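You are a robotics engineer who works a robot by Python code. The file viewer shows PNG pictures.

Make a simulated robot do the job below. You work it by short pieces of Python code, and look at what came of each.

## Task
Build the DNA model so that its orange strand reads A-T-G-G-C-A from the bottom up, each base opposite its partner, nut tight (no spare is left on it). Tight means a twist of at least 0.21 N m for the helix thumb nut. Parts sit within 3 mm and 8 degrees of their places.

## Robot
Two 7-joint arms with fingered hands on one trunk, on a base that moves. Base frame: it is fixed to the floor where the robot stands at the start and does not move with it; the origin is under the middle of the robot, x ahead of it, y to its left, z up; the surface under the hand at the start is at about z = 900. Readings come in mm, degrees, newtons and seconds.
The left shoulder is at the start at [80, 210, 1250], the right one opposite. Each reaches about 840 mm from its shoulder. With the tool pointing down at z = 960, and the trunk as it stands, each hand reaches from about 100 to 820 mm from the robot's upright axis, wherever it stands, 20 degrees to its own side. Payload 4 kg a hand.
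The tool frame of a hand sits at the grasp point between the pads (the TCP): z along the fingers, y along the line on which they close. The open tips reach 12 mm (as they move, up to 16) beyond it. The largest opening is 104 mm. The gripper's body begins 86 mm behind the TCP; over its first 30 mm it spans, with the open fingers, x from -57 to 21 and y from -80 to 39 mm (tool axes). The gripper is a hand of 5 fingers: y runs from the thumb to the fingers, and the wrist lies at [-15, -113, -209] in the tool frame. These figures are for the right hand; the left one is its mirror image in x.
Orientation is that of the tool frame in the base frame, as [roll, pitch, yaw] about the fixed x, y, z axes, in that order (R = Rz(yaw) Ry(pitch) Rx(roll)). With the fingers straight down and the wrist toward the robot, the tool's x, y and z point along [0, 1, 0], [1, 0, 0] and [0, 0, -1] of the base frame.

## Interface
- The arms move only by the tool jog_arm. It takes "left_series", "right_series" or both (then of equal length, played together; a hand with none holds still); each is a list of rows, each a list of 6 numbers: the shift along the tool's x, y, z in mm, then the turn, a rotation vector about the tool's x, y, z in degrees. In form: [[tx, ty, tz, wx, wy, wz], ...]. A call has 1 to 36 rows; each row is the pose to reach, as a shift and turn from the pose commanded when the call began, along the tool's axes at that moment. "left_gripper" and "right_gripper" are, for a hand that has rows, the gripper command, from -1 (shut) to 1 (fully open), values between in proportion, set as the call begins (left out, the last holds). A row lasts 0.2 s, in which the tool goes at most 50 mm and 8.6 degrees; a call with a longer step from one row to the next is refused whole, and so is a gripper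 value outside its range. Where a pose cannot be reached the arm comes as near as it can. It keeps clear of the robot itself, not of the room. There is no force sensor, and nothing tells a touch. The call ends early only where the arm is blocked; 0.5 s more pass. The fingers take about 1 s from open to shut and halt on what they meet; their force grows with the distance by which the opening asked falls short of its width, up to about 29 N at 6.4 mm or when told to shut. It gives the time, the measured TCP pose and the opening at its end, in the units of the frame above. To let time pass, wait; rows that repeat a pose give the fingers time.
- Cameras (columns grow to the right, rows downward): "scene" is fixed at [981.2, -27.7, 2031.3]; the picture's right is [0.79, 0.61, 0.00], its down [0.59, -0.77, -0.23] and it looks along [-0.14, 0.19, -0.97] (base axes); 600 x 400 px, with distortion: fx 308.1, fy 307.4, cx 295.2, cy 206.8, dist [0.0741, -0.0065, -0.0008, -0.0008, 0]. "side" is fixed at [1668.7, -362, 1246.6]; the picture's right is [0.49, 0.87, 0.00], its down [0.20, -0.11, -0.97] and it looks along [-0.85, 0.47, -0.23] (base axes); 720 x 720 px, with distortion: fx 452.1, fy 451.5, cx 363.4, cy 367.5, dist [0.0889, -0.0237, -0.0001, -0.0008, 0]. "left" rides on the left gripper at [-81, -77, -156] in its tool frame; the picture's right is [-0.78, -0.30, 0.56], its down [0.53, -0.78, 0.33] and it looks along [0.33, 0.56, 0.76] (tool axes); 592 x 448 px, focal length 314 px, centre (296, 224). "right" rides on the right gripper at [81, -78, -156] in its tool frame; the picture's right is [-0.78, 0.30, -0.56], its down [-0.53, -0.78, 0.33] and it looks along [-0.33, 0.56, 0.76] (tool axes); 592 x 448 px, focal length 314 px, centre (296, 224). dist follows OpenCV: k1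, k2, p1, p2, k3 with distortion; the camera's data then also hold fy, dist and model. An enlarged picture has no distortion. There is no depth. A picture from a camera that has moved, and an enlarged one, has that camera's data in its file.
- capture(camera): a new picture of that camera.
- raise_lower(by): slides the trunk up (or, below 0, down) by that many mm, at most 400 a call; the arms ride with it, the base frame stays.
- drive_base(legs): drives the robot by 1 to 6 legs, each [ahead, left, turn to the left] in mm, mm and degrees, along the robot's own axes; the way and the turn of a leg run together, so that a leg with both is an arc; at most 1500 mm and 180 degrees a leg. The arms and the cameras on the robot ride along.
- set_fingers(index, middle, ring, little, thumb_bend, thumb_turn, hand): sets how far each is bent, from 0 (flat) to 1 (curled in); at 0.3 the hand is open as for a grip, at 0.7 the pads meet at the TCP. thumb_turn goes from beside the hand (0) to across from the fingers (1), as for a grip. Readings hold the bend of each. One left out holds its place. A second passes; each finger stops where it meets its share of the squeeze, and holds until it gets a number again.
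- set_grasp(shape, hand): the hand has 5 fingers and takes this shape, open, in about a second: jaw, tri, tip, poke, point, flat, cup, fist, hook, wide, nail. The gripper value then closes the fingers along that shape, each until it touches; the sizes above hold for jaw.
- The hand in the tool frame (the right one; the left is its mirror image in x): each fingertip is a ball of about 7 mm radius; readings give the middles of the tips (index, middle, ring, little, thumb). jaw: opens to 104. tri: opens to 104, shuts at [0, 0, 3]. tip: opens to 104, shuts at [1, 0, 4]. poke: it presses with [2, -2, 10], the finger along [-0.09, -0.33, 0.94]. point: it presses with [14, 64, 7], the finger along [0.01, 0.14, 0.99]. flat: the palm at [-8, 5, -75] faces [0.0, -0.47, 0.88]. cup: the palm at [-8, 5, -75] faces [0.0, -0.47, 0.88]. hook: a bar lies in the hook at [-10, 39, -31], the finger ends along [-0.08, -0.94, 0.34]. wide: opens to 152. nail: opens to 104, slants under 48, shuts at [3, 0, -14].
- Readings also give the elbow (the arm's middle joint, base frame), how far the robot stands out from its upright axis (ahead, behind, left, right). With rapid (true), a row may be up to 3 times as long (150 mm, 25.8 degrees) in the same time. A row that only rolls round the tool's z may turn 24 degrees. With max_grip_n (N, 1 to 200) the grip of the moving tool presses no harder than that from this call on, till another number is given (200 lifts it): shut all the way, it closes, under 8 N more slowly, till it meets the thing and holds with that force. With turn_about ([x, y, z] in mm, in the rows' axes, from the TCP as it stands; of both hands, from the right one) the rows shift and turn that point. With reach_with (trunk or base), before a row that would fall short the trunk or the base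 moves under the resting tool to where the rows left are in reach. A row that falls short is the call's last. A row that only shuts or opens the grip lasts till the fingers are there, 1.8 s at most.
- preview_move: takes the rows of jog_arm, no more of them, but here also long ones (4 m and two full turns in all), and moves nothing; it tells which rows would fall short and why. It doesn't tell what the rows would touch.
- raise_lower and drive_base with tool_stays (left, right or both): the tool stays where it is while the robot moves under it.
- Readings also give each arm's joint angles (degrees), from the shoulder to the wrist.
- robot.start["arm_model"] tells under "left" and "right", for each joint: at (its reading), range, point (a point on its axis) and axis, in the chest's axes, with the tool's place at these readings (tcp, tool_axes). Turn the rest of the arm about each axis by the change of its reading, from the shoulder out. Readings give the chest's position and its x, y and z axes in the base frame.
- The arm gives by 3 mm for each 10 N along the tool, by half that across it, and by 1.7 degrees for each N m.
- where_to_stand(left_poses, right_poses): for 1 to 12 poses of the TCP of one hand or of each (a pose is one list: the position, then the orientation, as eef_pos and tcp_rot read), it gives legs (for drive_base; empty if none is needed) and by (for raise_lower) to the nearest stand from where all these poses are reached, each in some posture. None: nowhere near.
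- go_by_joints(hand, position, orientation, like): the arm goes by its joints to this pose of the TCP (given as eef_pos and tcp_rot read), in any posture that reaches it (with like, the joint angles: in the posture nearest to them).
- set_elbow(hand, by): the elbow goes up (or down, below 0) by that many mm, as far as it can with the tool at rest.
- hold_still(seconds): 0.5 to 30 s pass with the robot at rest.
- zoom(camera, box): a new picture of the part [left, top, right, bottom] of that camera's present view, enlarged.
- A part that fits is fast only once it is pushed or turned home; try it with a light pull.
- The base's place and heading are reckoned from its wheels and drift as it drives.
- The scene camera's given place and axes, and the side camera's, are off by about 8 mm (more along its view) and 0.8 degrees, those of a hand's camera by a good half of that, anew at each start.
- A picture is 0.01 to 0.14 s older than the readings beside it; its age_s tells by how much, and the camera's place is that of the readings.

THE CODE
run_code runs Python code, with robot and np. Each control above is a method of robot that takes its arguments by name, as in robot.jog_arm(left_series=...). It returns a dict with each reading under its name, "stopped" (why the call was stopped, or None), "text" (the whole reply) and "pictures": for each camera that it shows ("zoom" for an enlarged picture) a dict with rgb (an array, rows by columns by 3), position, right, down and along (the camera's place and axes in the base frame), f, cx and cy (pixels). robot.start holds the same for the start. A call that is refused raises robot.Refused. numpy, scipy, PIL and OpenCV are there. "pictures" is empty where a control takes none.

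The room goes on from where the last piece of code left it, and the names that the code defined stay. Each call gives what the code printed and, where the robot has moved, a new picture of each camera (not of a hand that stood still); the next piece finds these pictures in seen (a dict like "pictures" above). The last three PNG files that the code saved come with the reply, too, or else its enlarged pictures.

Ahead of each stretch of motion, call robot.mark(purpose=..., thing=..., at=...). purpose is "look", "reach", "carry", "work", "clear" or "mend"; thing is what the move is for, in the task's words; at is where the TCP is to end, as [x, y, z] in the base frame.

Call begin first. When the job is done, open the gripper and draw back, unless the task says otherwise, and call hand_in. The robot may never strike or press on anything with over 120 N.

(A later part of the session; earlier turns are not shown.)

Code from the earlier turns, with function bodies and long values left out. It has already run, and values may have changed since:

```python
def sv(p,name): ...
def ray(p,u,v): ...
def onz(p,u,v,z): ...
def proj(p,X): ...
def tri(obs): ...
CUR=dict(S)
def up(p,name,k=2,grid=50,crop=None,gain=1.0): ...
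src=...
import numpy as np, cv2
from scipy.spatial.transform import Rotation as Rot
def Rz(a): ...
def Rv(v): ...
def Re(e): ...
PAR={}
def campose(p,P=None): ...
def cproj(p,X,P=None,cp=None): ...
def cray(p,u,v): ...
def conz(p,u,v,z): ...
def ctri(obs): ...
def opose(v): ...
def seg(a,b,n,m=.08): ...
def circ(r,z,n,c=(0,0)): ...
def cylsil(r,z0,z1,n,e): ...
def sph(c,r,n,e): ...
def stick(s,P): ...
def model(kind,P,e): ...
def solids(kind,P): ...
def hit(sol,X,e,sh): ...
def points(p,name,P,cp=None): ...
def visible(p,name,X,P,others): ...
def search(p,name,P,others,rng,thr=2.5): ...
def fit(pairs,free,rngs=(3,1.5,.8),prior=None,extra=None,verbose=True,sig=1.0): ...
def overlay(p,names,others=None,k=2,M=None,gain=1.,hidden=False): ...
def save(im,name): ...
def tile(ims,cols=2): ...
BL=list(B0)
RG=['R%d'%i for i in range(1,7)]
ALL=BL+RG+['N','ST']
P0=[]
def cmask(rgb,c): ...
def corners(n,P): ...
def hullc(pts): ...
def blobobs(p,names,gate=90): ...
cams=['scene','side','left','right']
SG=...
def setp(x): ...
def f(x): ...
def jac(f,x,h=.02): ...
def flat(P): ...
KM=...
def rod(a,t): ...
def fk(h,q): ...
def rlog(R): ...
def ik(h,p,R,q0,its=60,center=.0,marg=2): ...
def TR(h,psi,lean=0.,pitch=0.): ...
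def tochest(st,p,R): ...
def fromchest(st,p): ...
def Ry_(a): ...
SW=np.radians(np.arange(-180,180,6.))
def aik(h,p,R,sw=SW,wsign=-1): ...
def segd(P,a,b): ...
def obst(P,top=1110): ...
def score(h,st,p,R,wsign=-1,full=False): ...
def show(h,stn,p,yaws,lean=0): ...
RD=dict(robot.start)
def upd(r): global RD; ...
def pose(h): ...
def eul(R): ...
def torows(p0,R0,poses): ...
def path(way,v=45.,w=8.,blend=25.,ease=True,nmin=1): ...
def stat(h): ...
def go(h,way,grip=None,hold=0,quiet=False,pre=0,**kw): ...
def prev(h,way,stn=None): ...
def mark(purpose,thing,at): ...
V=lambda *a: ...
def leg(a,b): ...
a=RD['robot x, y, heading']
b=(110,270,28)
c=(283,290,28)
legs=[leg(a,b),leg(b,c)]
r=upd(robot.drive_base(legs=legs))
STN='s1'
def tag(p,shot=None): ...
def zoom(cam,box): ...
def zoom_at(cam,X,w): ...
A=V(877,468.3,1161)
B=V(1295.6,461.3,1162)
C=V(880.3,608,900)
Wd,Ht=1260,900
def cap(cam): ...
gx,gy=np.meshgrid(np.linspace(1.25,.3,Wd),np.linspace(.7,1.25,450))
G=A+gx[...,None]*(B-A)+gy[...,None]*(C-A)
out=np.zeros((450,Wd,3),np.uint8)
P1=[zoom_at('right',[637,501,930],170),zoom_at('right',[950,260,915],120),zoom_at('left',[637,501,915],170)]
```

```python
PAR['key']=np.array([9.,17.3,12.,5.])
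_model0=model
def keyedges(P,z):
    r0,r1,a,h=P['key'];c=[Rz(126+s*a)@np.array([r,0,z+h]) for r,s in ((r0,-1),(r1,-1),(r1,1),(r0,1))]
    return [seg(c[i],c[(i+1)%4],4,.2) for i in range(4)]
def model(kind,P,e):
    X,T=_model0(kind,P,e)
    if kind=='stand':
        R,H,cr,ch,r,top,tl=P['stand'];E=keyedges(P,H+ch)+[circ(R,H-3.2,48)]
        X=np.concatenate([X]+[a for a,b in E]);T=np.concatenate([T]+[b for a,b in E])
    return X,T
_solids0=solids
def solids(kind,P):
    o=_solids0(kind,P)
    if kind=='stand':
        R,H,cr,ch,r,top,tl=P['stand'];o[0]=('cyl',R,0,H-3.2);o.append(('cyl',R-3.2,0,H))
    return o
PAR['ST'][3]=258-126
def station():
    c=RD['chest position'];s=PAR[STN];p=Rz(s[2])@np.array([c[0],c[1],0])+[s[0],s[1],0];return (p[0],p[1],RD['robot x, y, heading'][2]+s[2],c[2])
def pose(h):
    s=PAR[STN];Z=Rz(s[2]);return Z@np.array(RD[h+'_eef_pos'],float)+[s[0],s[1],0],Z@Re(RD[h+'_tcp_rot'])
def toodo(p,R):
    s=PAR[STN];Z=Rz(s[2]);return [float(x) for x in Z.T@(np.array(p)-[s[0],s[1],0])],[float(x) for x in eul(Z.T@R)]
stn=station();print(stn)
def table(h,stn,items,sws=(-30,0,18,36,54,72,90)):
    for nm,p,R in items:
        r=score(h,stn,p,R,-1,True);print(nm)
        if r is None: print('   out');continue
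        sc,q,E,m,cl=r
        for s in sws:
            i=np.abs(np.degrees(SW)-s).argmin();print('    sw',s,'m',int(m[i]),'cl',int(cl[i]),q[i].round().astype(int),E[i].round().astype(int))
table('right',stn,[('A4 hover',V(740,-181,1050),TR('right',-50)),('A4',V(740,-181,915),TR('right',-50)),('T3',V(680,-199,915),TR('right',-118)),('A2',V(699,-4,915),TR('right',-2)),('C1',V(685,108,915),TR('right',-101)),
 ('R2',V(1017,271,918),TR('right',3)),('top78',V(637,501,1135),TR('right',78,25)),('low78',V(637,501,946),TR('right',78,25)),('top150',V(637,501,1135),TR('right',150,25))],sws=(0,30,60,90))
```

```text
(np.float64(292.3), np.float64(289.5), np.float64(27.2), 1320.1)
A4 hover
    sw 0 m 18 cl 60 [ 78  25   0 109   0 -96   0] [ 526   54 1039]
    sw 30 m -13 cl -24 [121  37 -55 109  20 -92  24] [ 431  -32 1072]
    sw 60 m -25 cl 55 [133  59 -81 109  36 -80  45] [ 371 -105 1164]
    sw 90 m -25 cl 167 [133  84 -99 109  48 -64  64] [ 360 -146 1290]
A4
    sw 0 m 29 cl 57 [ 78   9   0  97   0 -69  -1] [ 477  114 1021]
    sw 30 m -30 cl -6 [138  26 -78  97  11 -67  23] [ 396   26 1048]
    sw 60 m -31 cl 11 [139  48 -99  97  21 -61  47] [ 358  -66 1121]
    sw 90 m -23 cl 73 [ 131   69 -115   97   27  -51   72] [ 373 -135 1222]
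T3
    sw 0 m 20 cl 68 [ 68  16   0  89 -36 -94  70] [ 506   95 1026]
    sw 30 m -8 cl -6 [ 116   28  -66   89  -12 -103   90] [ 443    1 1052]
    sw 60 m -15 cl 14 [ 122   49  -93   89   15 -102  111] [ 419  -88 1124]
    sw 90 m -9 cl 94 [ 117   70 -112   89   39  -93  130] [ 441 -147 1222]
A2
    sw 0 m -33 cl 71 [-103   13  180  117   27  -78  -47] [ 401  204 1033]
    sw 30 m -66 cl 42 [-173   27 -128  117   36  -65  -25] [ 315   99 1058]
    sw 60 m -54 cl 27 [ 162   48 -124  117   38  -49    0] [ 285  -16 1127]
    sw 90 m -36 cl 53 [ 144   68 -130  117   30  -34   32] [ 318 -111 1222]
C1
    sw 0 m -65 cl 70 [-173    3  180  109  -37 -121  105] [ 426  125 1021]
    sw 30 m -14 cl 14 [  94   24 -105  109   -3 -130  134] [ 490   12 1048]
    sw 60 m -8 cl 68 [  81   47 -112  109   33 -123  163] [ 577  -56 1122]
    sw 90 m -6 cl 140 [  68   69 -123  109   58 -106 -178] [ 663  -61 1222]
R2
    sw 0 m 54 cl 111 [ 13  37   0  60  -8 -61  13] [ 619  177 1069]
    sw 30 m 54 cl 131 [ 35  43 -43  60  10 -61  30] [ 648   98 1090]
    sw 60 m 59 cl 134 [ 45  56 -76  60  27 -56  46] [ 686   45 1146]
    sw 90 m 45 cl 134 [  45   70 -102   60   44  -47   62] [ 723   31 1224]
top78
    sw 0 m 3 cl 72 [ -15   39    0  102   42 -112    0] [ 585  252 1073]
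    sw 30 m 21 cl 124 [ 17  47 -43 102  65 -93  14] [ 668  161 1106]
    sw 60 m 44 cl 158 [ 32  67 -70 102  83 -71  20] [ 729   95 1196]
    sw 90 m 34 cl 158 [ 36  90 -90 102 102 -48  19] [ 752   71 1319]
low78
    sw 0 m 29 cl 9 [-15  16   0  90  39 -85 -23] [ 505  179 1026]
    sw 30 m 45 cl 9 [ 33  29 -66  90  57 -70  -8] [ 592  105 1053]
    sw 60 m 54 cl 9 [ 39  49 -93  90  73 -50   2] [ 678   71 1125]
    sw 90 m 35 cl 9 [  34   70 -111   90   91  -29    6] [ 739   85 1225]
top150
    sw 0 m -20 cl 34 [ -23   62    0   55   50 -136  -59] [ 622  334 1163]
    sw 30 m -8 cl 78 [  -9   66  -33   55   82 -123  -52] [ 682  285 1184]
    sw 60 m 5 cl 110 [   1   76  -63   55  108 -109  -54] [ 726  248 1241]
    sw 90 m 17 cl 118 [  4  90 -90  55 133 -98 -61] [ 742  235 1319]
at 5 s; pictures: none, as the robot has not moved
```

```python
def wrap(a): return (np.asarray(a)+180)%360-180
def margins(h,stn,p,R):
    r=score(h,stn,p,R,-1,True)
    if r is None: return None
    sc,q,E,m,cl=r;rg=KM[h]['rg']
    q2=q.copy();q2[:,0]=wrap(q[:,0]+180);q2[:,1]*=-1;q2[:,2]=wrap(q[:,2]+180)
    m2=np.minimum(q2-rg[:,0],rg[:,1]-q2);m2[:,3]=99;m2=m2.min(1)
    return q,m,q2,m2,E,cl
for cz in (1320,1390):
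    s_=(*stn[:3],cz);print('chest',cz)
    for n in BL+['N']:
        for a in (PAR[n][3]-90,PAR[n][3]-270,PAR[n][3]+90):
            if not -150<a<100: continue
            out=[]
            for z in (915,975):
                r=margins('right',s_,V(*PAR[n][:2],z),TR('right',a))
                if r is None: out.append('out');continue
                q,m,q2,m2,E,cl=r;ii=[np.abs(np.degrees(SW)-s).argmin() for s in (-60,-42,-24,-12,0,12,24,42)]
                out.append(str([int(max(m[i],m2[i])) for i in ii]))
            print(n,int(a),*out)
```

```text
chest 1320
C1 79 [-6, -10, -9, -6, -1, 5, 13, 25] [-15, -21, -21, -17, -11, -3, 5, 19]
C1 -100 [34, 21, 8, 0, -6, -11, -14, -14] [29, 14, 0, -8, -16, -22, -26, -25]
T1 -51 [24, 22, 30, 32, 26, 21, 17, 13] [34, 30, 19, 21, 14, 9, 5, 2]
G1 89 [-10, -18, -21, -20, -16, -10, -3, 8] [-18, -28, -32, -31, -26, -19, -11, 2]
G1 -90 [15, 13, 25, 23, 16, 11, 6, 2] [25, 25, 17, 12, 5, 0, -5, -9]
A1 -1 [8, 8, 11, 0, 1, 28, 35, 30] [-1, -2, 0, 4, 1, 17, 25, 29]
A2 -2 [22, 22, 14, -1, 29, 41, 43, 30] [14, 14, 16, 19, 23, 29, 35, 29]
C2 55 [2, 0, 1, 4, 9, 9, 22, 30] [-6, -10, -8, -4, 0, 7, 14, 26]
C2 -124 [28, 16, 5, -1, -7, -11, -13, -12] [23, 10, -1, -9, -15, -20, -23, -22]
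G2 9 [34, 36, 37, 35, 41, 45, 46, 32] [27, 25, 25, 26, 29, 32, 36, 29]
C3 87 [-7, -12, -14, -13, -10, -5, 0, 9] [-15, -22, -24, -22, -19, -13, -7, 3]
C3 -92 [38, 44, 32, 25, 19, 14, 10, 7] [46, 36, 23, 15, 9, 3, 0, -2]
T2 90 [-7, -13, -16, -15, -13, -9, -4, 4] [-15, -22, -25, -25, -22, -17, -12, -1]
T2 -89 [35, 40, 40, 34, 28, 24, 20, 17] [44, 41, 30, 23, 17, 12, 9, 7]
A3 84 [-4, -9, -10, -9, -7, -3, 1, 10] [-12, -18, -20, -18, -15, -10, -4, 4]
A3 -95 [46, 44, 33, 26, 20, 15, 12, 10] [49, 36, 24, 17, 10, 5, 2, 0]
G3 -75 [47, 50, 40, 34, 29, 19, 22, 19] [54, 41, 30, 24, 19, 14, 11, 10]
T3 62 [0, -4, -5, -4, -1, 1, 0, 12] [-8, -13, -14, -12, -10, -6, -1, 7]
T3 -117 [54, 43, 32, 26, 20, 11, 13, 11] [48, 36, 24, 17, 11, 7, 3, 2]
A4 -49 [47, 49, 47, 46, 28, 16, 38, 31] [44, 39, 35, 34, 28, 5, 28, 27]
G4 36 [20, 18, 19, 21, 24, 22, 15, 16] [12, 10, 11, 13, 16, 20, 14, 12]
G4 -143 [25, 19, 14, 11, 9, 7, 6, 6] [20, 13, 7, 3, 0, -1, -2, -2]
N -90 [19, 18, 9, 30, 23, 18, 13, 9] [29, 29, 24, 15, 11, 6, 1, -1]
N 90 [-9, -17, -21, -20, -17, -12, -5, 5] [-17, -27, -31, -30, -26, -20, -13, 0]
chest 1390
C1 79 [4, 1, 2, 5, 9, 15, 22, 33] [-4, -8, -8, -4, 0, 6, 14, 27]
C1 -100 [28, 28, 17, 10, 5, 1, -1, -1] [33, 22, 9, 1, -4, -9, -12, -12]
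T1 -51 [17, 16, 37, 44, 38, 33, 29, 24] [23, 21, 31, 34, 28, 23, 18, 15]
G1 89 [-4, -6, -8, -7, -4, 0, 5, 16] [-8, -16, -19, -18, -14, -9, -2, 9]
G1 -90 [8, 7, 30, 34, 28, 22, 18, 14] [14, 11, 26, 25, 18, 12, 8, 4]
A1 -1 [16, 14, 6, -8, 1, 34, 43, 33] [9, 10, 13, -1, 1, 29, 37, 31]
A2 -2 [15, 14, 5, -2, 29, 47, 42, 33] [21, 21, 12, -3, 29, 43, 42, 31]
C2 55 [12, 10, 12, 15, 20, 15, 31, 34] [3, 1, 2, 6, 10, 10, 23, 31]
C2 -124 [34, 23, 14, 8, 3, 0, -1, 0] [29, 17, 6, 0, -5, -9, -11, -10]
G2 9 [27, 30, 28, 16, 55, 55, 47, 35] [33, 37, 38, 31, 43, 47, 46, 32]
C3 87 [3, -1, -2, -1, 0, 4, 8, 17] [-5, -11, -13, -12, -9, -4, 0, 10]
C3 -92 [31, 36, 38, 33, 30, 26, 22, 19] [36, 42, 34, 27, 21, 16, 12, 9]
T2 90 [1, -1, -4, -3, -2, 0, 4, 12] [-5, -11, -14, -14, -12, -8, -3, 5]
T2 -89 [28, 32, 31, 20, 40, 36, 32, 29] [34, 38, 40, 35, 30, 25, 22, 19]
A3 84 [5, 2, 1, 1, 4, 7, 10, 18] [-3, -7, -9, -8, -5, -1, 3, 11]
A3 -95 [40, 50, 43, 37, 31, 27, 23, 21] [45, 45, 34, 28, 22, 17, 14, 11]
G3 -75 [42, 52, 51, 45, 40, 22, 33, 31] [46, 52, 41, 36, 30, 17, 23, 21]
T3 62 [10, 7, 7, 7, 9, 5, 0, 19] [0, -2, -3, -2, 0, 2, 0, 14]
T3 -117 [50, 51, 42, 36, 31, 8, 24, 22] [53, 44, 34, 27, 22, 10, 14, 12]
A4 -49 [42, 53, 60, 59, 28, 25, 45, 35] [46, 51, 48, 48, 28, 18, 40, 32]
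G4 36 [31, 30, 31, 32, 30, 24, 19, 18] [21, 20, 21, 22, 25, 23, 16, 16]
G4 -143 [16, 16, 16, 16, 16, 16, 16, 16] [26, 20, 15, 12, 10, 9, 8, 8]
N -90 [12, 10, 13, 35, 35, 30, 25, 21] [18, 16, 8, 31, 25, 19, 15, 11]
N 90 [-5, -5, -8, -8, -5, -1, 3, 13] [-8, -15, -19, -18, -15, -10, -4, 6]
at 5 s; pictures: none, as the robot has not moved
```

```python
from matplotlib.path import Path as MPath
```

```text
Traceback (most recent call last):
  File "code24", line 2, in <module>
    from matplotlib.path import Path as MPath
ModuleNotFoundError: No module named 'matplotlib'
at 5 s; pictures: none, as the robot has not moved
```

```python
def camtool(h):
    p=cap(h);t=np.array(RD[h+'_eef_pos']);R=Re(RD[h+'_tcp_rot']);return R.T@(p['position']-t),R.T@np.stack([p['right'],p['down'],p['along']],1)
CT={h:camtool(h) for h in ('left','right')};print(CT)
LPOLY=np.array([(0,290),(100,235),(180,170),(230,175),(292,200),(290,220),(270,230),(235,240),(265,290),(295,335),(335,355),(350,395),(330,402),(300,388),(250,365),(190,335),(170,385),(120,448),(0,448)],np.float32)
def vproj(h,p,R,X):
    o=p+R@CT[h][0];c=(X-o)@(R@CT[h][1]);return np.stack([296+313.7*c[:,0]/c[:,2],224+313.7*c[:,1]/c[:,2]],1),c[:,2],o
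s_=(*stn[:3],1390)
ang=np.radians(np.arange(0,360,45));TX=np.array([[637+r*np.cos(a),501+r*np.sin(a),z] for r,z in ((70,930),(80,1130)) for a in ang])
rs=np.random.RandomState(0);res=[]
for it in range(30000):
    be,d,z,ps,le,pi=rs.uniform([85,260,1080,-100,-40,0],[200,380,1250,60,40,50])
    R=TR('left',ps,le,-pi) if TR('left',0,0,-10)[0,2]>0 else TR('left',ps,le,pi)
    o=V(637+d*np.cos(np.radians(be)),501+d*np.sin(np.radians(be)),z);p=o-R@CT['left'][0]
    uv,dep,_=vproj('left',p,R,TX)
    if dep.min()<50 or uv.min()<5 or uv[:,0].max()>587 or uv[:,1].max()>443: continue
    if max(cv2.pointPolygonTest(LPOLY,(float(a),float(b)),True) for a,b in uv)>-5: continue
    F=p+np.array([[0,0,0],[-6,65,8],[50,65,-10],[0,-65,8]])@R.T;rr=np.hypot(F[:,0]-637,F[:,1]-501).min()
    if rr<200 or F[:,2].min()<960: continue
    r=margins('left',s_,p,R)
    if r is None: continue
    q,m,q2,m2,E,cl=r;ok=(np.degrees(SW)>-20)&(np.degrees(SW)<100)&(cl>30);i=np.where(ok,m,-99).argmax();j=np.where(ok,m2,-99).argmax()
    res.append((be,d,z,ps,le,pi,rr,m[i],m2[j],*p))
res=np.array(res);print(len(res))
for lo,hi in ((85,100),(100,115),(115,140),(140,170),(170,200)):
    s=res[(res[:,0]>=lo)&(res[:,0]<hi)]
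    if len(s): print(lo,'\n',s[np.argsort(-(np.minimum(s[:,7],30)+.15*np.minimum(s[:,6],260)-.1*s[:,1]))[:3]].round().astype(int))
```

```text
{'left': (array([ -81.76,  -76.84, -154.79]), array([[-0.78,  0.53,  0.33],
       [-0.3 , -0.78,  0.56],
       [ 0.56,  0.33,  0.76]])), 'right': (array([  79.83,  -77.17, -155.07]), array([[-0.78, -0.54, -0.33],
       [ 0.3 , -0.78,  0.55],
       [-0.56,  0.33,  0.76]]))}
69
100 
 [[ 111  353 1234  -48   39   44  207   24  -18  638  727 1138]
 [ 108  362 1231  -46   34   19  215   20  -26  613  758 1085]
 [ 102  339 1244  -47   35   20  203   19  -33  650  740 1100]]
115 
 [[ 122  326 1249  -24   31   13  206   33    2  565  735 1092]
 [ 121  380 1202  -35   24   24  241   33   -4  569  776 1069]
 [ 117  328 1249  -34   28   10  202   35   -9  581  743 1088]]
140 
 [[ 140  371 1226  -16   29   27  225   13   29  491  721 1097]
 [ 140  358 1237  -19   30   26  204   13   28  497  704 1105]
 [ 150  359 1196  -12   14   38  218   10   37  492  709 1103]]
170 
 [[ 197  374 1227   41   20   28  242    7    2  357  515 1104]
 [ 197  358 1231   46   34   17  215    2    0  379  477 1080]
 [ 198  363 1237   40   37    8  205    0   -2  381  434 1074]]
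at 5 s; pictures: none, as the robot has not moved
```

```python
sg=-1 if TR('left',0,0,-10)[0,2]>0 else 1;print(sg)
RL=TR('left',-42,33,sg*20);pL=V(600,755,1088)
uv,dep,o=vproj('left',pL,RL,TX);print(o,uv.min(0),uv.max(0),max(cv2.pointPolygonTest(LPOLY,(float(a),float(b)),True) for a,b in uv))
table('left',s_,[('post',pL,RL)],sws=(0,18,36,54,72))
table('right',s_,[('A4 hover',V(740,-181,1040),TR('right',-50))],sws=(-36,-24,-12,-6,0))
def jpath(h,stn,q1,n=11):
    q0=np.array(RD[h+'_joint angles'])
    for s in np.linspace(0,1,n):
        t,R,pts,_=fk(h,q0+(np.array(q1)-q0)*s);print('  ',fromchest(stn,t).round(),'elb',fromchest(stn,pts[3]).round(),'wr',fromchest(stn,pts[5]).round())
qR=margins('right',s_,V(740,-181,1040),TR('right',-50))[0][np.abs(np.degrees(SW)+12).argmin()];jpath('right',s_,qR)
qL=margins('left',s_,pL,RL)[0][np.abs(np.degrees(SW)-36).argmin()];jpath('left',s_,qL)
```

```text
-1
[ 504.55  836.02 1232.48] [356.33  65.11] [526.87 270.84] -73.3176900122124
post
    sw 0 m -2 cl 186 [  31   49    0   44   61 -118  -64] [ 378  692 1178]
    sw 18 m 3 cl 227 [  40   50  -22   44   78 -111  -62] [ 345  715 1184]
    sw 36 m 10 cl 250 [  47   54  -43   44   95 -105  -61] [ 317  739 1202]
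    sw 54 m 16 cl 254 [ 52  59 -63  44 112 -98 -63] [ 297  762 1229]
    sw 72 m 22 cl 254 [ 54  66 -81  44 128 -93 -66] [ 288  782 1263]
A4 hover
    sw -36 m 38 cl 179 [ 21  34  76 103 -16 -76 -29] [ 617  172 1137]
    sw -24 m 36 cl 151 [ 28  25  62 103 -11 -78 -20] [ 576  152 1114]
    sw -12 m 35 cl 122 [ 45  17  39 103  -5 -80 -10] [ 533  126 1099]
    sw -6 m 35 cl 105 [ 59  15  22 103  -3 -80  -5] [ 513  111 1095]
    sw 0 m 29 cl 88 [ 78  14   0 103   0 -80  -1] [ 492   95 1094]
   [ 688.  443. 1334.] elb [ 444.  418. 1286.] wr [ 594.  377. 1543.]
   [ 753.  409. 1311.] elb [ 495.  405. 1259.] wr [ 643.  363. 1518.]
   [ 810.  362. 1286.] elb [ 539.  380. 1234.] wr [ 690.  335. 1490.]
   [ 856.  302. 1259.] elb [ 575.  347. 1210.] wr [ 731.  295. 1462.]
   [ 889.  233. 1229.] elb [ 600.  308. 1187.] wr [ 763.  245. 1432.]
   [ 906.  157. 1198.] elb [ 613.  266. 1167.] wr [ 783.  185. 1401.]
   [ 906.   79. 1166.] elb [ 614.  225. 1149.] wr [ 789.  121. 1370.]
   [ 888.    2. 1134.] elb [ 605.  189. 1133.] wr [ 778.   56. 1339.]
   [ 853.  -70. 1101.] elb [ 586.  159. 1119.] wr [ 752.   -7. 1308.]
   [ 803. -132. 1070.] elb [ 562.  137. 1108.] wr [ 710.  -61. 1278.]
   [ 741. -181. 1039.] elb [ 534.  127. 1099.] wr [ 656. -104. 1249.]
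   [ 479.  739. 1274.] elb [ 181.  767. 1259.] wr [ 371.  701. 1483.]
   [ 423.  731. 1167.] elb [ 130.  708. 1210.] wr [ 360.  769. 1394.]
   [ 390.  676. 1084.] elb [ 110.  638. 1167.] wr [ 339.  795. 1284.]
   [ 398.  598. 1036.] elb [ 123.  571. 1133.] wr [ 335.  779. 1178.]
   [ 442.  528. 1025.] elb [ 162.  520. 1109.] wr [ 367.  741. 1101.]
   [ 507.  485. 1042.] elb [ 220.  497. 1094.] wr [ 430.  710. 1064.]
   [ 572.  477. 1072.] elb [ 281.  505. 1090.] wr [ 504.  705. 1067.]
   [ 624.  501. 1100.] elb [ 332.  544. 1099.] wr [ 566.  733. 1098.]
   [ 653.  557. 1113.] elb [ 359.  605. 1121.] wr [ 598.  787. 1140.]
   [ 650.  643. 1107.] elb [ 355.  676. 1156.] wr [ 590.  862. 1180.]
   [ 601.  755. 1090.] elb [ 317.  739. 1203.] wr [ 534.  948. 1214.]
at 5 s; pictures: none, as the robot has not moved
```

```python
pH=V(*PAR['A4'][:2],1010);RH=TR('right',PAR['A4'][3]-90)
mark('reach','base A for the first rung',[*PAR['A4'][:2],915])
upd(robot.raise_lower(by=70))
r=upd(robot.set_grasp(shape='tip',hand='right'));print(RD['right_fingertips'],RD['right_bend'],RD['right_width'])
qR=margins('right',station(),pH,RH)[0][np.abs(np.degrees(SW)+12).argmin()]
p_,e_=toodo(pH,RH)
r=upd(robot.go_by_joints(hand='right',position=p_,orientation=e_,like=[float(x) for x in qR]));stat('right');print(qR,pH,RD['right_fingertips'],RD['robot x, y, heading'])
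```

```text
[[-0.1, 58.1, 2.1], [-8.8, -2.7, -46.3], [-24.8, -7.3, -50.5], [-37.6, -9.1, -57.0], [-0.2, -59.3, 2.4]] [0.31, 0.92, 0.92, 0.93, 0.33, 0.97] 97.8
right t 11.4 tcp [ 739.5 -180.7 1009.4] psi -49.6 w 97.8 q [ 40  15  45 100  -4 -74 -10] elb [ 520  134 1097] chest [290.9, 286.5, 1390.1]
[ 40.19  15.08  44.58 100.11  -4.48 -74.1  -10.54] [ 739.51 -181.41 1010.  ] [[-0.1, 58.1, 2.1], [-8.9, -3.5, -47.0], [-25.0, -7.3, -55.0], [-35.6, -9.5, -61.3], [0.3, -60.1, 1.6]] [291.2, 285.8, 27.2]
at 12 s; pictures: scene, right, left, side
```

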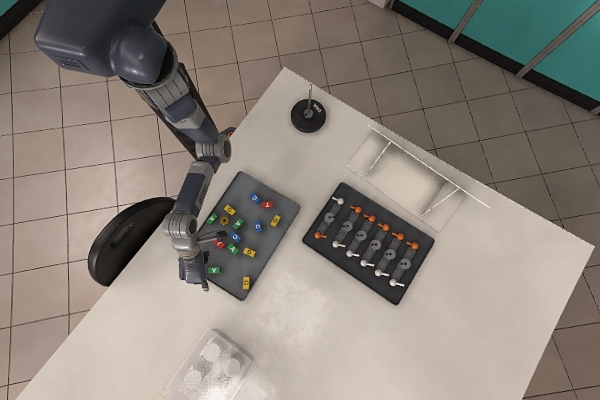

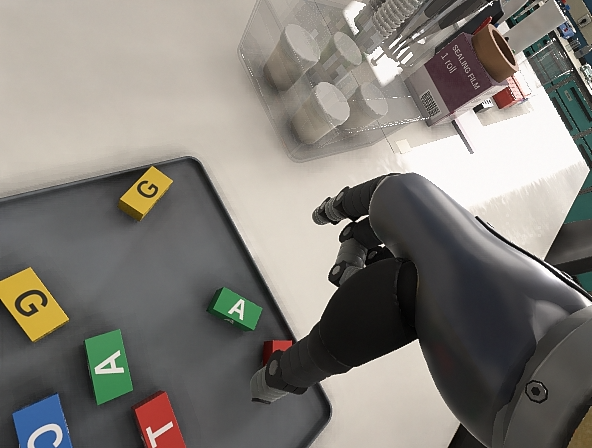

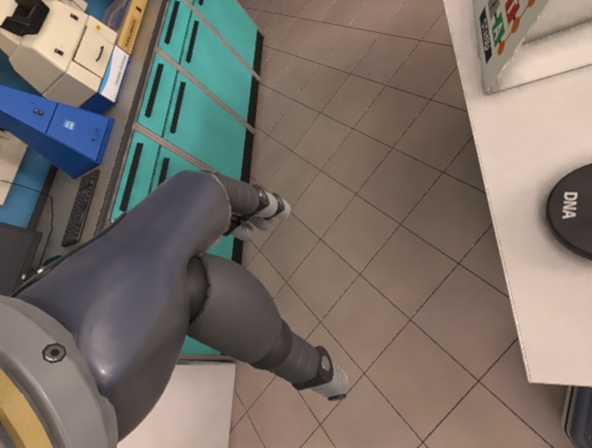

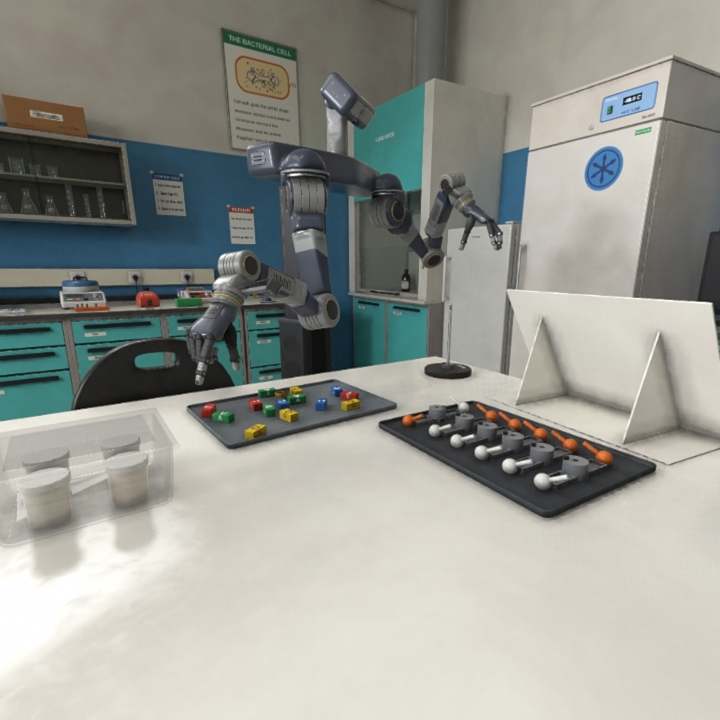

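```python
def handmask(p):
    if p['cam']!='right': return
    b=CUR['right'];k=p['f']/b['f'];m=np.zeros(p['rgb'].shape[:2],np.uint8)
    T=lambda uv:((np.array(uv,float)-[b['cx'],b['cy']])*k+[p['cx'],p['cy']]).astype(np.int32)
    cv2.fillPoly(m,[T([(362,200),(383,170),(420,168),(592,288),(592,448),(453,448),(413,343),(345,368),(317,320),(328,290),(324,270),(337,232)])],1)
    t,R=pose('right');F=np.array(RD['right_fingertips']);a=np.radians(np.arange(0,360,20))
    o,Q=campose(p)
    for i,basepts in ((4,[(322,313),(350,368),(400,260)]),(0,[(385,170),(372,222)])):
        X=t+R@F[i];c=cproj(p,X)[0];r=10*p['f']/np.linalg.norm(X-o)
        pts=np.concatenate([c+r*np.stack([np.cos(a),np.sin(a)],1),T(basepts)]).astype(np.int32);cv2.fillConvexPoly(m,cv2.convexHull(pts),1)
    p['mask']=m>0
def zoom(cam,box):
    p=robot.zoom(camera=cam,box=[int(round(b)) for b in box])['pictures']['zoom']; p['cam']=cam; tag(p); handmask(p); return p
def shade(p,im,k):
    if p.get('mask') is not None:
        for c in cv2.findContours(cv2.resize(p['mask'].astype(np.uint8),None,fx=k,fy=k),cv2.RETR_LIST,cv2.CHAIN_APPROX_SIMPLE)[0]: cv2.polylines(im,[c],True,(0,255,0),1)
    return im
def ov(p,names,k=1,**kw): return shade(p,overlay(p,names,k=k,**kw),k)
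cap('right');print(camtool('right')[0])
P2=[zoom_at('right',PAR[n][:3]+[0,0,8],w) for n,w in (('A4',120),('G4',120),('A3',200),('G3',150))]
save(tile([ov(p,ALL) for p in P2],2),'a1.png')
```

```text
[  81.31  -76.45 -156.18]
at 15 s; pictures: a1.png
```

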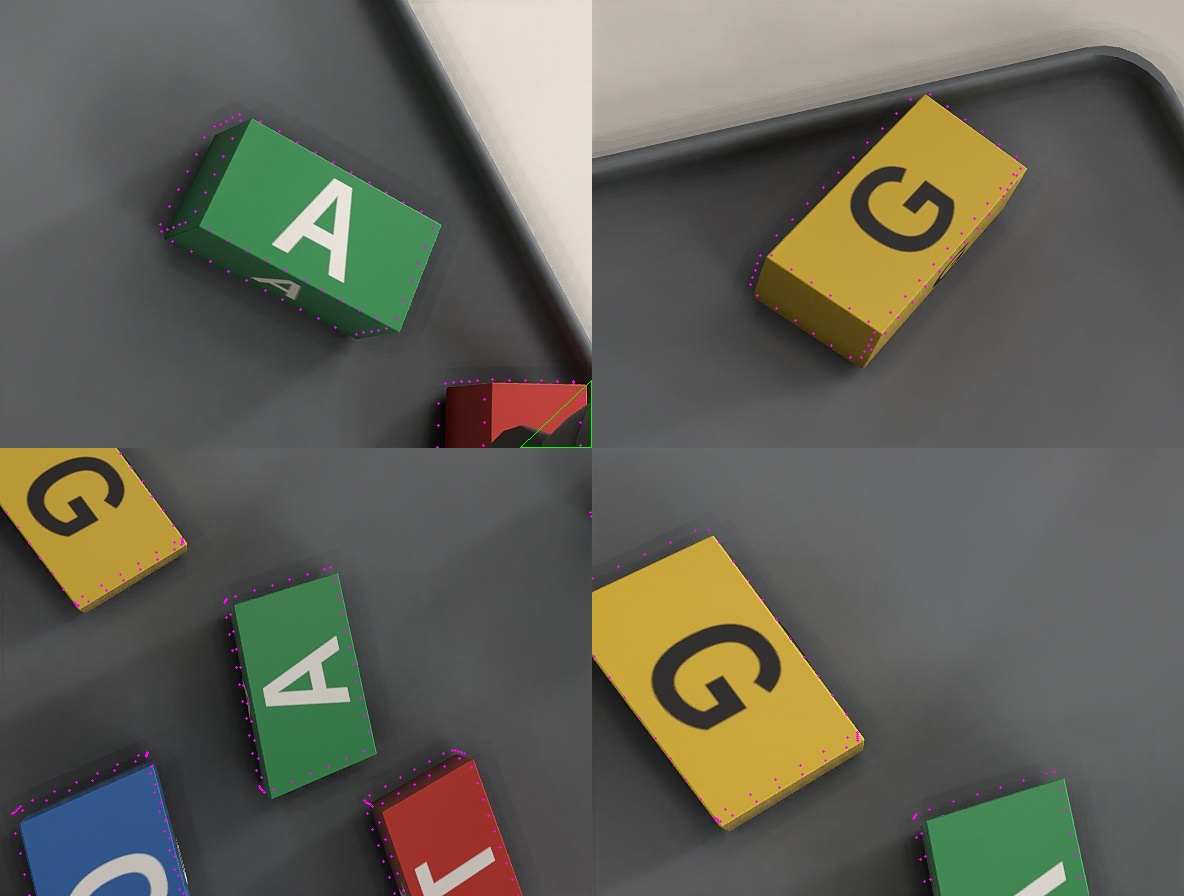

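```python
r=robot.capture(camera='right');print(r['text']);p=r['pictures']['right'];print(p['position'],RD['right_eef_pos'],RD['right_tcp_rot'])
print(np.round(np.stack([p['right'],p['down'],p['along']],1),4).tolist())
for n,pp,rd in (('start',robot.start['pictures']['right'],robot.start),('startL',robot.start['pictures']['left'],robot.start)):
    h='right' if n=='start' else 'left';R=Re(rd[h+'_tcp_rot']);print(n,R.T@(pp['position']-np.array(rd[h+'_eef_pos'])),np.round(R.T@np.stack([pp['right'],pp['down'],pp['along']],1),4).tolist())
print(np.round(camtool('right')[1],4).tolist(),np.round(CT['right'][1],4).tolist())
print(seen['right']['position'],seen['right'].get('age_s'))
```

```text
taken
[ 751.9  -69.4 1165.3] [739.5, -180.7, 1009.4] [179.9, 0.1, 40.4]
[[-0.3967, -0.9117, 0.1068], [-0.7278, 0.2415, -0.6418], [0.5594, -0.3323, -0.7593]]
start [  80.6   -77.54 -154.93] [[-0.7753, -0.535, -0.3357], [0.2948, -0.7764, 0.5571], [-0.5586, 0.333, 0.7597]]
startL [ -82.87  -77.97 -154.92] [[-0.7764, 0.5344, 0.3339], [-0.295, -0.7766, 0.5567], [0.5568, 0.3338, 0.7606]]
[[-0.7748, -0.5372, -0.3334], [0.2981, -0.7754, 0.5567], [-0.5576, 0.3319, 0.7609]] [[-0.7765, -0.5352, -0.3327], [0.2983, -0.7771, 0.554], [-0.5551, 0.3309, 0.7631]]
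[ 751.8  -69.7 1165.1] 0.047
at 17 s; pictures: none, as the robot has not moved
```

```python
CAL=[(p,list(ALL),list(ALL)) for i,p in enumerate(P0) if i not in (19,24)]
CAL+=[(P1[0],['ST'],['ST']),(P1[2],['ST'],['ST'])]+[(p,list(BL),list(BL)) for p in P2]
STATIC=list(ALL)
SHS=np.array([.3,.3,.3,.04,.04,.04])
def calib(rngs=(1.5,.8),shape=True,verbose=True,shots=True,extra_free={},extra=None):
    free={n:[0,1,2,3] for n in BL+RG}; free.update({'N':[0,1,2],'ST':[0,1,2,3]}); free.update({'cam_'+c:list(range(6)) for c in cams})
    pr={'cam_'+c:(np.zeros(6),SG[c]) for c in cams}
    for p,_,_ in CAL:
        if p.get('station'): free[p['station']]=[0,1,2];pr[p['station']]=(np.zeros(3),V(15,15,1))
        if p.get('shot') and shots: free[p['shot']]=list(range(6));pr[p['shot']]=(np.zeros(6),SHS)
    if shape: free.update({'blk':[0,1,2],'rung':list(range(12)),'stand':[0,2,3,4,5],'nut':[0,1,3,4],'key':[0,1,2,3]})
    free.update(extra_free)
    def ex(P):
        a=np.array([P[n][2] for n in BL+['N']]);b=np.array([P[n][2] for n in RG])
        r=[(a-a.mean())/.05,(b-b.mean())/.05,[(a.mean()-b.mean())/.5,(P['blk'][0]-40)/.1]]
        if extra: r.append(np.atleast_1d(extra(P)))
        return np.concatenate(r)
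    M,SD=fit(CAL,free,rngs=rngs,prior=pr,extra=ex,verbose=verbose)
    if verbose:
        for k in free:
            if k not in BL[1:] and k not in RG[1:-1]: print(k,PAR[k],SD[k] if not k.startswith('sh_') else '')
    return M,SD
fit([c for c in CAL if c[0].get('station')],{'s1':[0,1,2]},rngs=(5,3,2));print(PAR['s1'])
M,SD=calib(rngs=(2,1.2,.8))
save(tile([ov(p,ALL) for p in P2+[P1[0],P1[2]]],3),'a1.png')
```

```text
rng 5 n 514 med|r| mm 0.557
rng 3 n 508 med|r| mm 0.319
rng 2 n 501 med|r| mm 0.212
[ 1.88  3.03 -0.18]
rng 2 n 12389 med|r| mm 0.108
rng 1.2 n 12372 med|r| mm 0.101
rng 0.8 n 12302 med|r| mm 0.096
C1 [684.17 108.76 902.76 169.1    0.     0.  ] [1.24, 1.37, 2.06, 0.22]
R1 [948.82 217.39 901.83 -86.62   0.     0.  ] [1.65, 1.82, 2.07, 0.12]
R6 [1254.73  244.35  901.87   93.41    0.      0.  ] [2.07, 2.32, 2.07, 0.12]
N [650.9  -24.35 902.76   0.     0.     0.  ] [1.11, 1.3, 2.06]
ST [637.29 502.26 897.62 132.03   0.     0.  ] [1.64, 1.59, 2.08, 1.27]
cam_scene [-1.98 -1.86  1.53 -0.77  0.02 -0.05] [1.7, 2.11, 2.27, 0.07, 0.05, 0.1]
cam_side [-1.35 10.36 -2.04 -0.05 -0.02  0.07] [2.88, 2.07, 2.6, 0.02, 0.1, 0.03]
cam_left [ 0.33 -1.6  -6.58  0.12  0.38  0.4 ] [1.33, 1.19, 1.65, 0.07, 0.05, 0.08]
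cam_right [-4.59 -2.48 -5.55  0.26  0.08 -0.22] [1.33, 0.96, 1.63, 0.06, 0.05, 0.08]
s1 [ 0.9   3.36 -0.31] [0.85, 1.02, 0.05]
sh_right_5.1 [ 0.15 -0.02  0.04 -0.   -0.02 -0.  ] 
sh_left_5.1 [-0.18  0.01 -0.08  0.    0.03 -0.01] 
sh_right_11.4 [ 0.03  0.01 -0.2  -0.    0.01 -0.01] 
blk [39.89 19.91 16.43] [0.06, 0.04, 0.06]
rung [17.98 26.38  4.22 13.48 64.55  8.26 20.78 61.4  10.59 77.   11.62 11.87] [0.04, 0.12, 0.05, 0.04, 0.12, 0.11, 0.07, 0.11, 0.04, 0.12, 0.12, 0.03]
stand [ 69.35  20.    17.92  10.24   4.04 207.49  16.  ] [0.13, 0.15, 0.21, 0.09, 0.47]
nut [15.42 16.62  9.    5.55  4.13] [0.06, 0.12, 0.19, 0.09]
key [ 9.  17.3 12.   5. ] [31.62, 31.62, 31.62, 31.62]
at 17 s; pictures: a1.png
```

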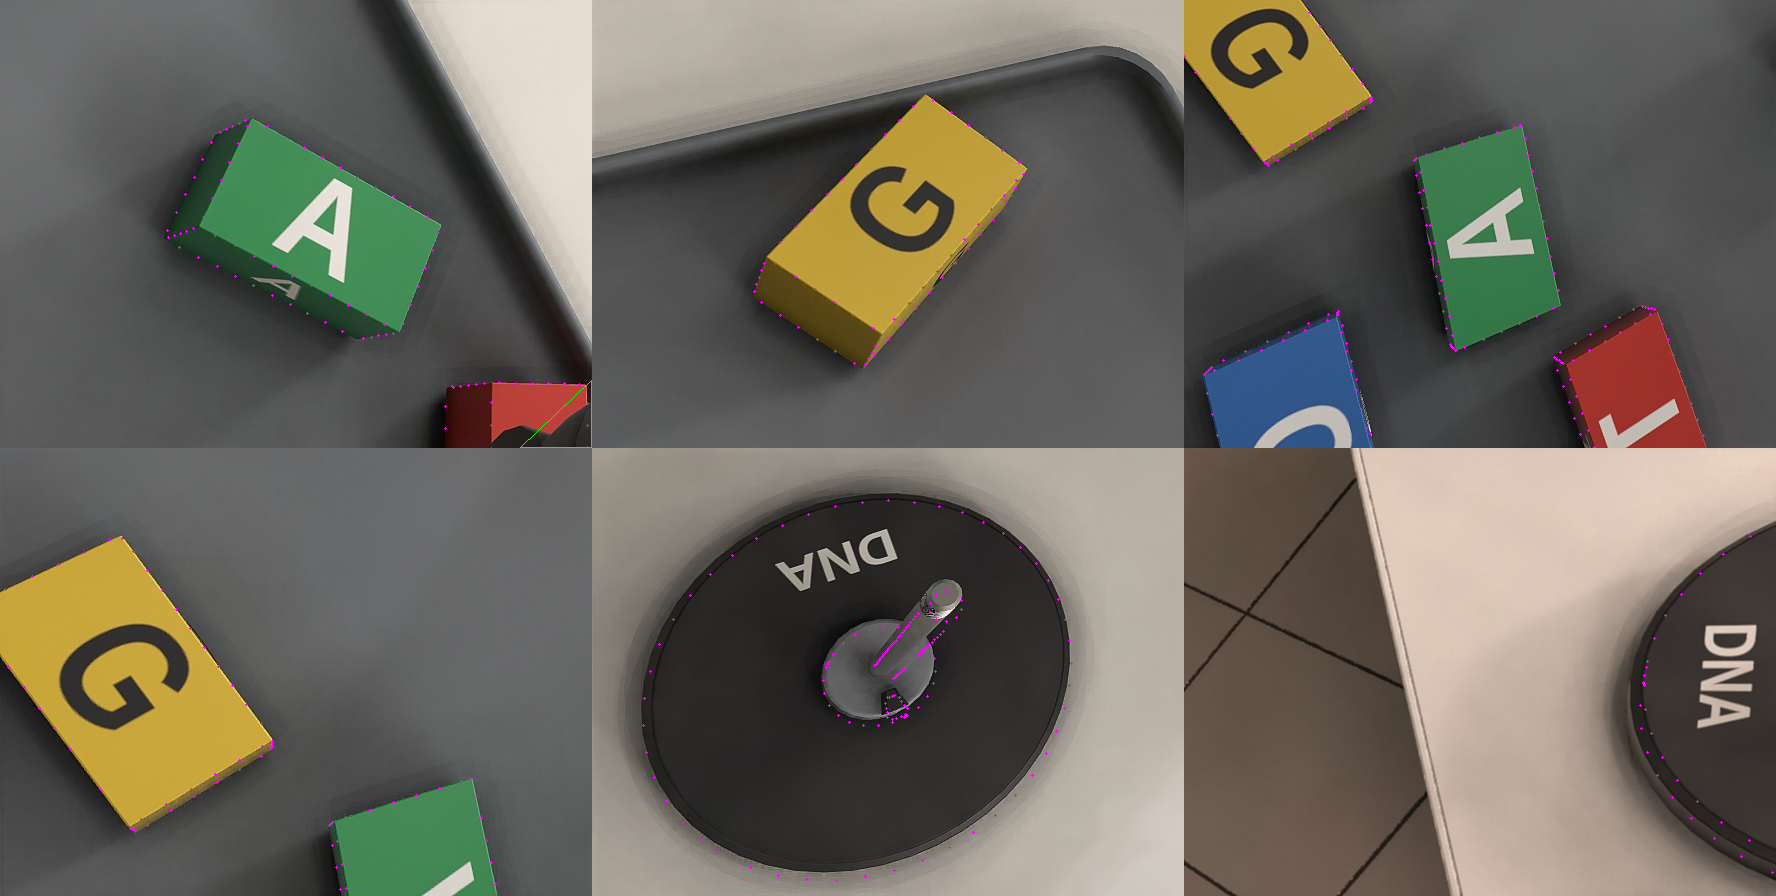

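```python
src=src.replace("dep=[{m['name'],KIND[m['name']],","dep=[{m['name'],KIND[m['name']],'key' if KIND[m['name']]=='stand' else None,")
i0=src.index('def fit(');i1=src.index('def overlay(');exec(src[i0:i1])
CALs=[c for c in CAL if c[0] is P1[0] or c[0] is P1[2]];CAL=[c for c in CAL if not(c[0] is P1[0] or c[0] is P1[2])]
ex=lambda P:(cproj(P1[0],P['ST'][:3]+[0,0,P['stand'][5]],P)[0]-[352,146])/.3
M,SD=calib(rngs=(2,1.2),verbose=False,extra=ex)
CAL+=CALs
M,SD=calib(rngs=(1.2,.8))
save(tile([ov(p,ALL,k=2,gain=1.3) for p in [P1[0]]],1),'a1.png')
```

```text
rng 1.2 n 12414 med|r| mm 0.1
rng 0.8 n 12390 med|r| mm 0.097
C1 [682.92 108.8  902.83 169.09   0.     0.  ] [1.22, 1.37, 2.06, 0.22]
R1 [947.92 217.41 900.85 -86.66   0.     0.  ] [1.64, 1.81, 2.07, 0.12]
R6 [1254.14  244.27  900.89   93.39    0.      0.  ] [2.05, 2.32, 2.07, 0.12]
N [649.57 -24.41 902.83   0.     0.     0.  ] [1.09, 1.29, 2.06]
ST [636.06 502.93 897.52 136.17   0.     0.  ] [1.63, 1.58, 2.08, 1.23]
cam_scene [-2.96 -2.11  0.39 -0.74  0.03 -0.03] [1.7, 2.09, 2.26, 0.07, 0.05, 0.1]
cam_side [-2.46  9.87 -2.19 -0.05  0.02  0.07] [2.88, 2.07, 2.58, 0.02, 0.1, 0.03]
cam_left [ 0.51 -0.36 -7.57  0.14  0.37  0.41] [1.33, 1.19, 1.64, 0.07, 0.05, 0.08]
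cam_right [-5.23 -1.48 -6.94  0.24  0.13 -0.2 ] [1.32, 0.94, 1.63, 0.06, 0.05, 0.08]
s1 [ 0.49  1.59 -0.3 ] [0.84, 1.01, 0.05]
sh_right_11.4 [ 0.04  0.04 -0.25  0.01  0.   -0.01] 
sh_right_5.1 [-0.04  0.13 -0.02  0.   -0.    0.  ] 
sh_left_5.1 [ 0.01 -0.17  0.04 -0.02 -0.   -0.01] 
blk [39.93 19.93 16.45] [0.06, 0.04, 0.06]
rung [18.   27.49  4.23 13.49 64.62  9.35 20.8  61.46 10.6  77.09 12.72 11.88] [0.04, 0.12, 0.05, 0.04, 0.11, 0.11, 0.07, 0.11, 0.04, 0.12, 0.12, 0.03]
stand [ 69.53  20.    17.94  10.5    4.01 207.94  16.  ] [0.11, 0.1, 0.25, 0.07, 0.46]
nut [15.44 16.63  9.    5.55  4.14] [0.06, 0.12, 0.19, 0.09]
key [ 9.52 18.49 13.64  5.27] [0.34, 0.34, 1.23, 0.34]
at 17 s; pictures: a1.png
```

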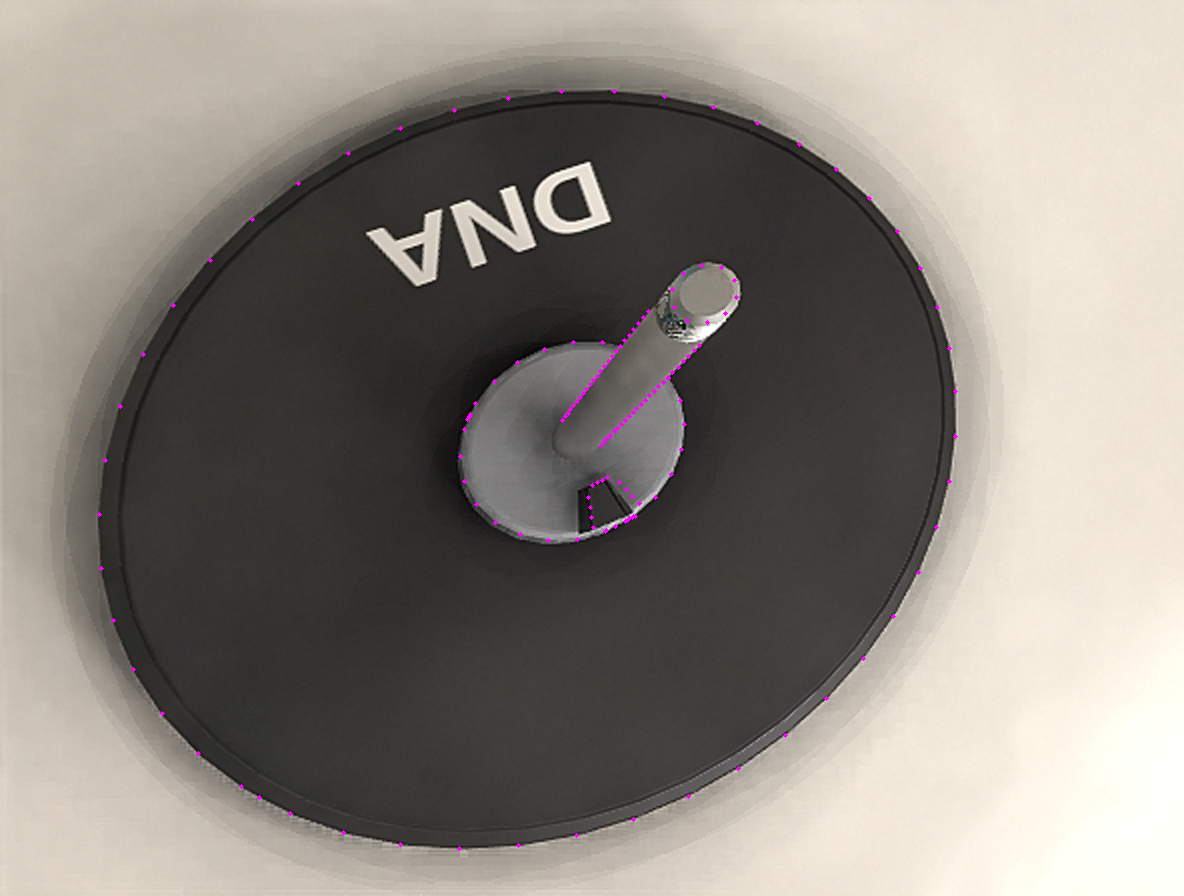

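```python
dz=PAR['rung'][1]-26
for i in (1,5,10): PAR['rung'][i]-=dz
for n in RG: PAR[n][2]+=dz
for uv in ((588,487),(606,478),(632,517),(597,531)):
    v=conz(P1[0],uv[0]/2-.25,uv[1]/2-.25,PAR['ST'][2]+30.4+5)-PAR['ST'][:3];print(np.hypot(*v[:2]),np.degrees(np.arctan2(v[1],v[0]))%360)
G=lambda w: 2*w/104-1
n='A4';RH=TR('right',PAR[n][3]-90);pg=V(*PAR[n][:2],918.5)
go('right',[(pg+[0,0,18],RH)],grip=G(34),v=22)
print(RD['right_fingertips'],RD['right_bend'])
```

```text
9.459709371617166 250.26799651234535
9.316560776488611 269.253081029986
18.01456809402541 268.8905717536612
17.641233554817003 250.16254948296267
right t 21.1 tcp [ 738.14 -181.17  937.9 ] psi -49.9 w 31.3 q [ 38   8  45  91  -1 -60  -8] elb [ 488  145 1091] chest [290.9, 286.5, 1390.1]
   rows 5 err [1.19 0.11 1.4 ] [-0.14  0.01 -0.08]
[[-0.3, 24.5, 4.0], [-9.3, -3.4, -46.9], [-25.0, -7.3, -55.0], [-35.6, -9.5, -61.3], [-0.3, -25.4, 2.7]] [0.56, 0.93, 0.95, 0.96, 0.58, 1.0]
at 21 s; pictures: scene, right, side
```

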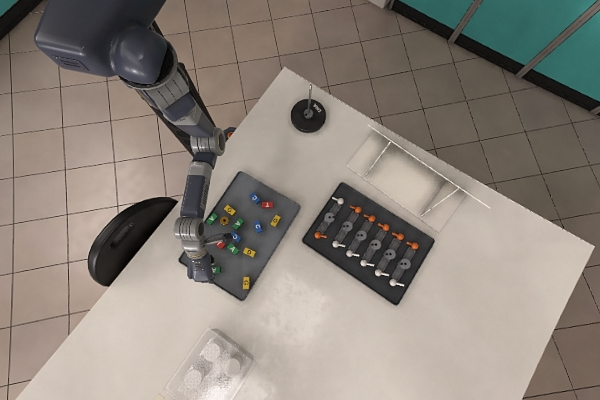

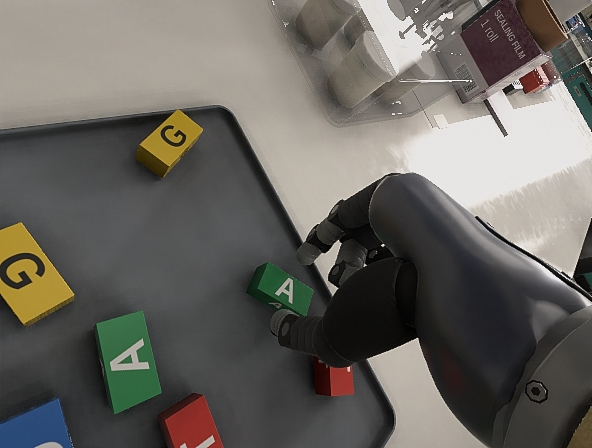

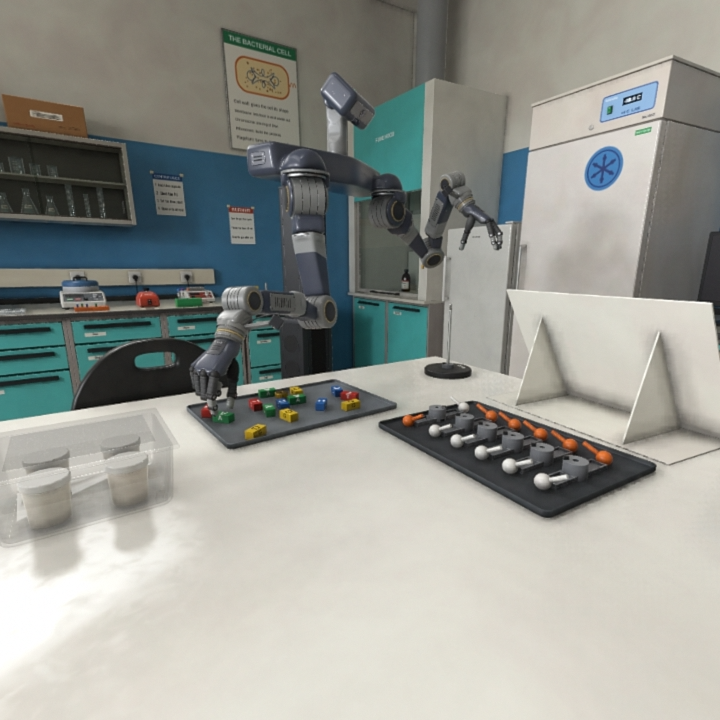

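```python
CTR=(V(81,-77.5,-155.7),Rot.from_matrix(np.array([[-0.7757,-0.5355,-0.3339],[0.2960,-0.7764,0.5563],[-0.5572,0.3324,0.7610]])).as_matrix())
def cpose():
    p=cap('right');s=PAR[STN];Z=Rz(s[2]);campose(p);R=p['_R']@CTR[1].T
    return Z@(np.array(p['position'])-R@CTR[0])+[s[0],s[1],0],Z@R
pc,Rc=cpose();p,R=pose('right');print(pc,p,np.degrees(rlog(Rc@R.T)))
P3=[zoom_at('right',PAR[n][:3]+[0,0,8],w) for n,w in (('A4',130),('G4',120),('A3',220),('G3',170))]
CAL+=[(p,list(BL),list(BL)) for p in P3]
PAR['ST'][3]=259.6-126;PAR['key'][:]=[9.3,17.8,9.5,5]
def calib(rngs=(1.5,.8),shape=True,verbose=True,shots=True,extra_free={},extra=None):
    free={n:[0,1,2,3] for n in BL+RG}; free.update({'N':[0,1,2],'ST':[0,1,2]}); free.update({'cam_'+c:list(range(6)) for c in cams})
    pr={'cam_'+c:(np.zeros(6),SG[c]) for c in cams}
    for p,_,_ in CAL:
        if p.get('station'): free[p['station']]=[0,1,2];pr[p['station']]=(np.zeros(3),V(15,15,1))
        if p.get('shot') and shots: free[p['shot']]=list(range(6));pr[p['shot']]=(np.zeros(6),SHS)
    if shape: free.update({'blk':[0,1,2],'rung':[0]+list(range(2,12)),'stand':[0,2,3,4,5],'nut':[0,1,3,4]})
    free.update(extra_free)
    def ex(P):
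        a=np.array([P[n][2] for n in BL+['N']]);b=np.array([P[n][2] for n in RG])
        r=[(a-a.mean())/.05,(b-b.mean())/.05,[(P['blk'][0]-40)/.1]]
        if extra: r.append(np.atleast_1d(extra(P)))
        return np.concatenate(r)
    M,SD=fit(CAL,free,rngs=rngs,prior=pr,extra=ex,verbose=verbose)
    if verbose:
        for k in free:
            if k not in BL[1:] and k not in RG[1:-1]: print(k,PAR[k],SD[k] if not k.startswith('sh_') else '')
    return M,SD
M,SD=calib(rngs=(1.5,.8))
def tips(p,im,k):
    t,R=cpose();o,_=campose(p)
    for f in np.array(RD['right_fingertips'])[[0,1,4]]:
        X=t+R@f;c=cproj(p,X)[0];cv2.circle(im,(int((c[0]+.5)*k),int((c[1]+.5)*k)),int(7*k*p['f']/np.linalg.norm(X-o)),(0,255,255),1)
    return im
zs=zoom_at('side',pg+[0,0,20],70)
save(tips(P3[0],ov(P3[0],ALL,k=2,gain=1.5),2),'a1.png');save(tips(zs,ov(zs,ALL,k=1,gain=1.3),1),'a2.png')
```

```text
[ 736.64 -180.22  934.99] [ 738.14 -181.17  937.9 ] [ 0.05  0.09 -0.03]
rng 1.5 n 12658 med|r| mm 0.105
rng 0.8 n 12641 med|r| mm 0.097
C1 [683.69 108.79 902.49 169.1    0.     0.  ] [1.04, 1.35, 2.02, 0.22]
R1 [948.69 217.51 901.83 -86.63   0.     0.  ] [1.4, 1.79, 2.02, 0.12]
R6 [1254.98  244.48  901.84   93.39    0.      0.  ] [1.73, 2.3, 2.02, 0.11]
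N [650.39 -24.46 902.49   0.     0.     0.  ] [0.91, 1.28, 2.02]
ST [636.69 502.97 897.05 133.6    0.     0.  ] [1.49, 1.5, 2.04]
cam_scene [-2.24 -1.62  0.5  -0.75  0.02 -0.04] [1.55, 2.06, 2.17, 0.07, 0.05, 0.1]
cam_side [-1.58 10.51 -2.95 -0.05 -0.01  0.08] [2.83, 2.02, 2.22, 0.02, 0.1, 0.03]
cam_left [ 0.5  -0.99 -7.01  0.11  0.37  0.39] [1.29, 1.17, 1.61, 0.07, 0.05, 0.08]
cam_right [-4.78 -2.18 -6.41  0.22  0.1  -0.23] [1.31, 0.87, 1.62, 0.06, 0.05, 0.08]
s1 [ 1.06  0.7  -0.24] [0.74, 0.93, 0.04]
sh_right_11.4 [-0.13  0.6  -0.47  0.05  0.02 -0.06] 
sh_right_5.1 [-0.05  0.17 -0.01  0.01  0.    0.  ] 
sh_left_5.1 [ 0.02 -0.19  0.04 -0.03 -0.   -0.01] 
sh_right_21.1 [ 0.16 -0.58  0.31 -0.04 -0.    0.06] 
blk [39.93 19.92 16.44] [0.05, 0.03, 0.06]
rung [18.01 26.    4.23 13.5  64.63  7.88 20.8  61.47 10.6  77.1  11.25 11.88] [0.04, 0.05, 0.04, 0.1, 0.04, 0.07, 0.1, 0.04, 0.1, 0.05, 0.03]
stand [ 69.5   20.    17.94  10.51   4.01 207.98  16.  ] [0.1, 0.1, 0.2, 0.07, 0.42]
nut [15.45 16.64  9.    5.56  4.14] [0.06, 0.11, 0.19, 0.09]
at 21 s; pictures: a1.png, a2.png
```

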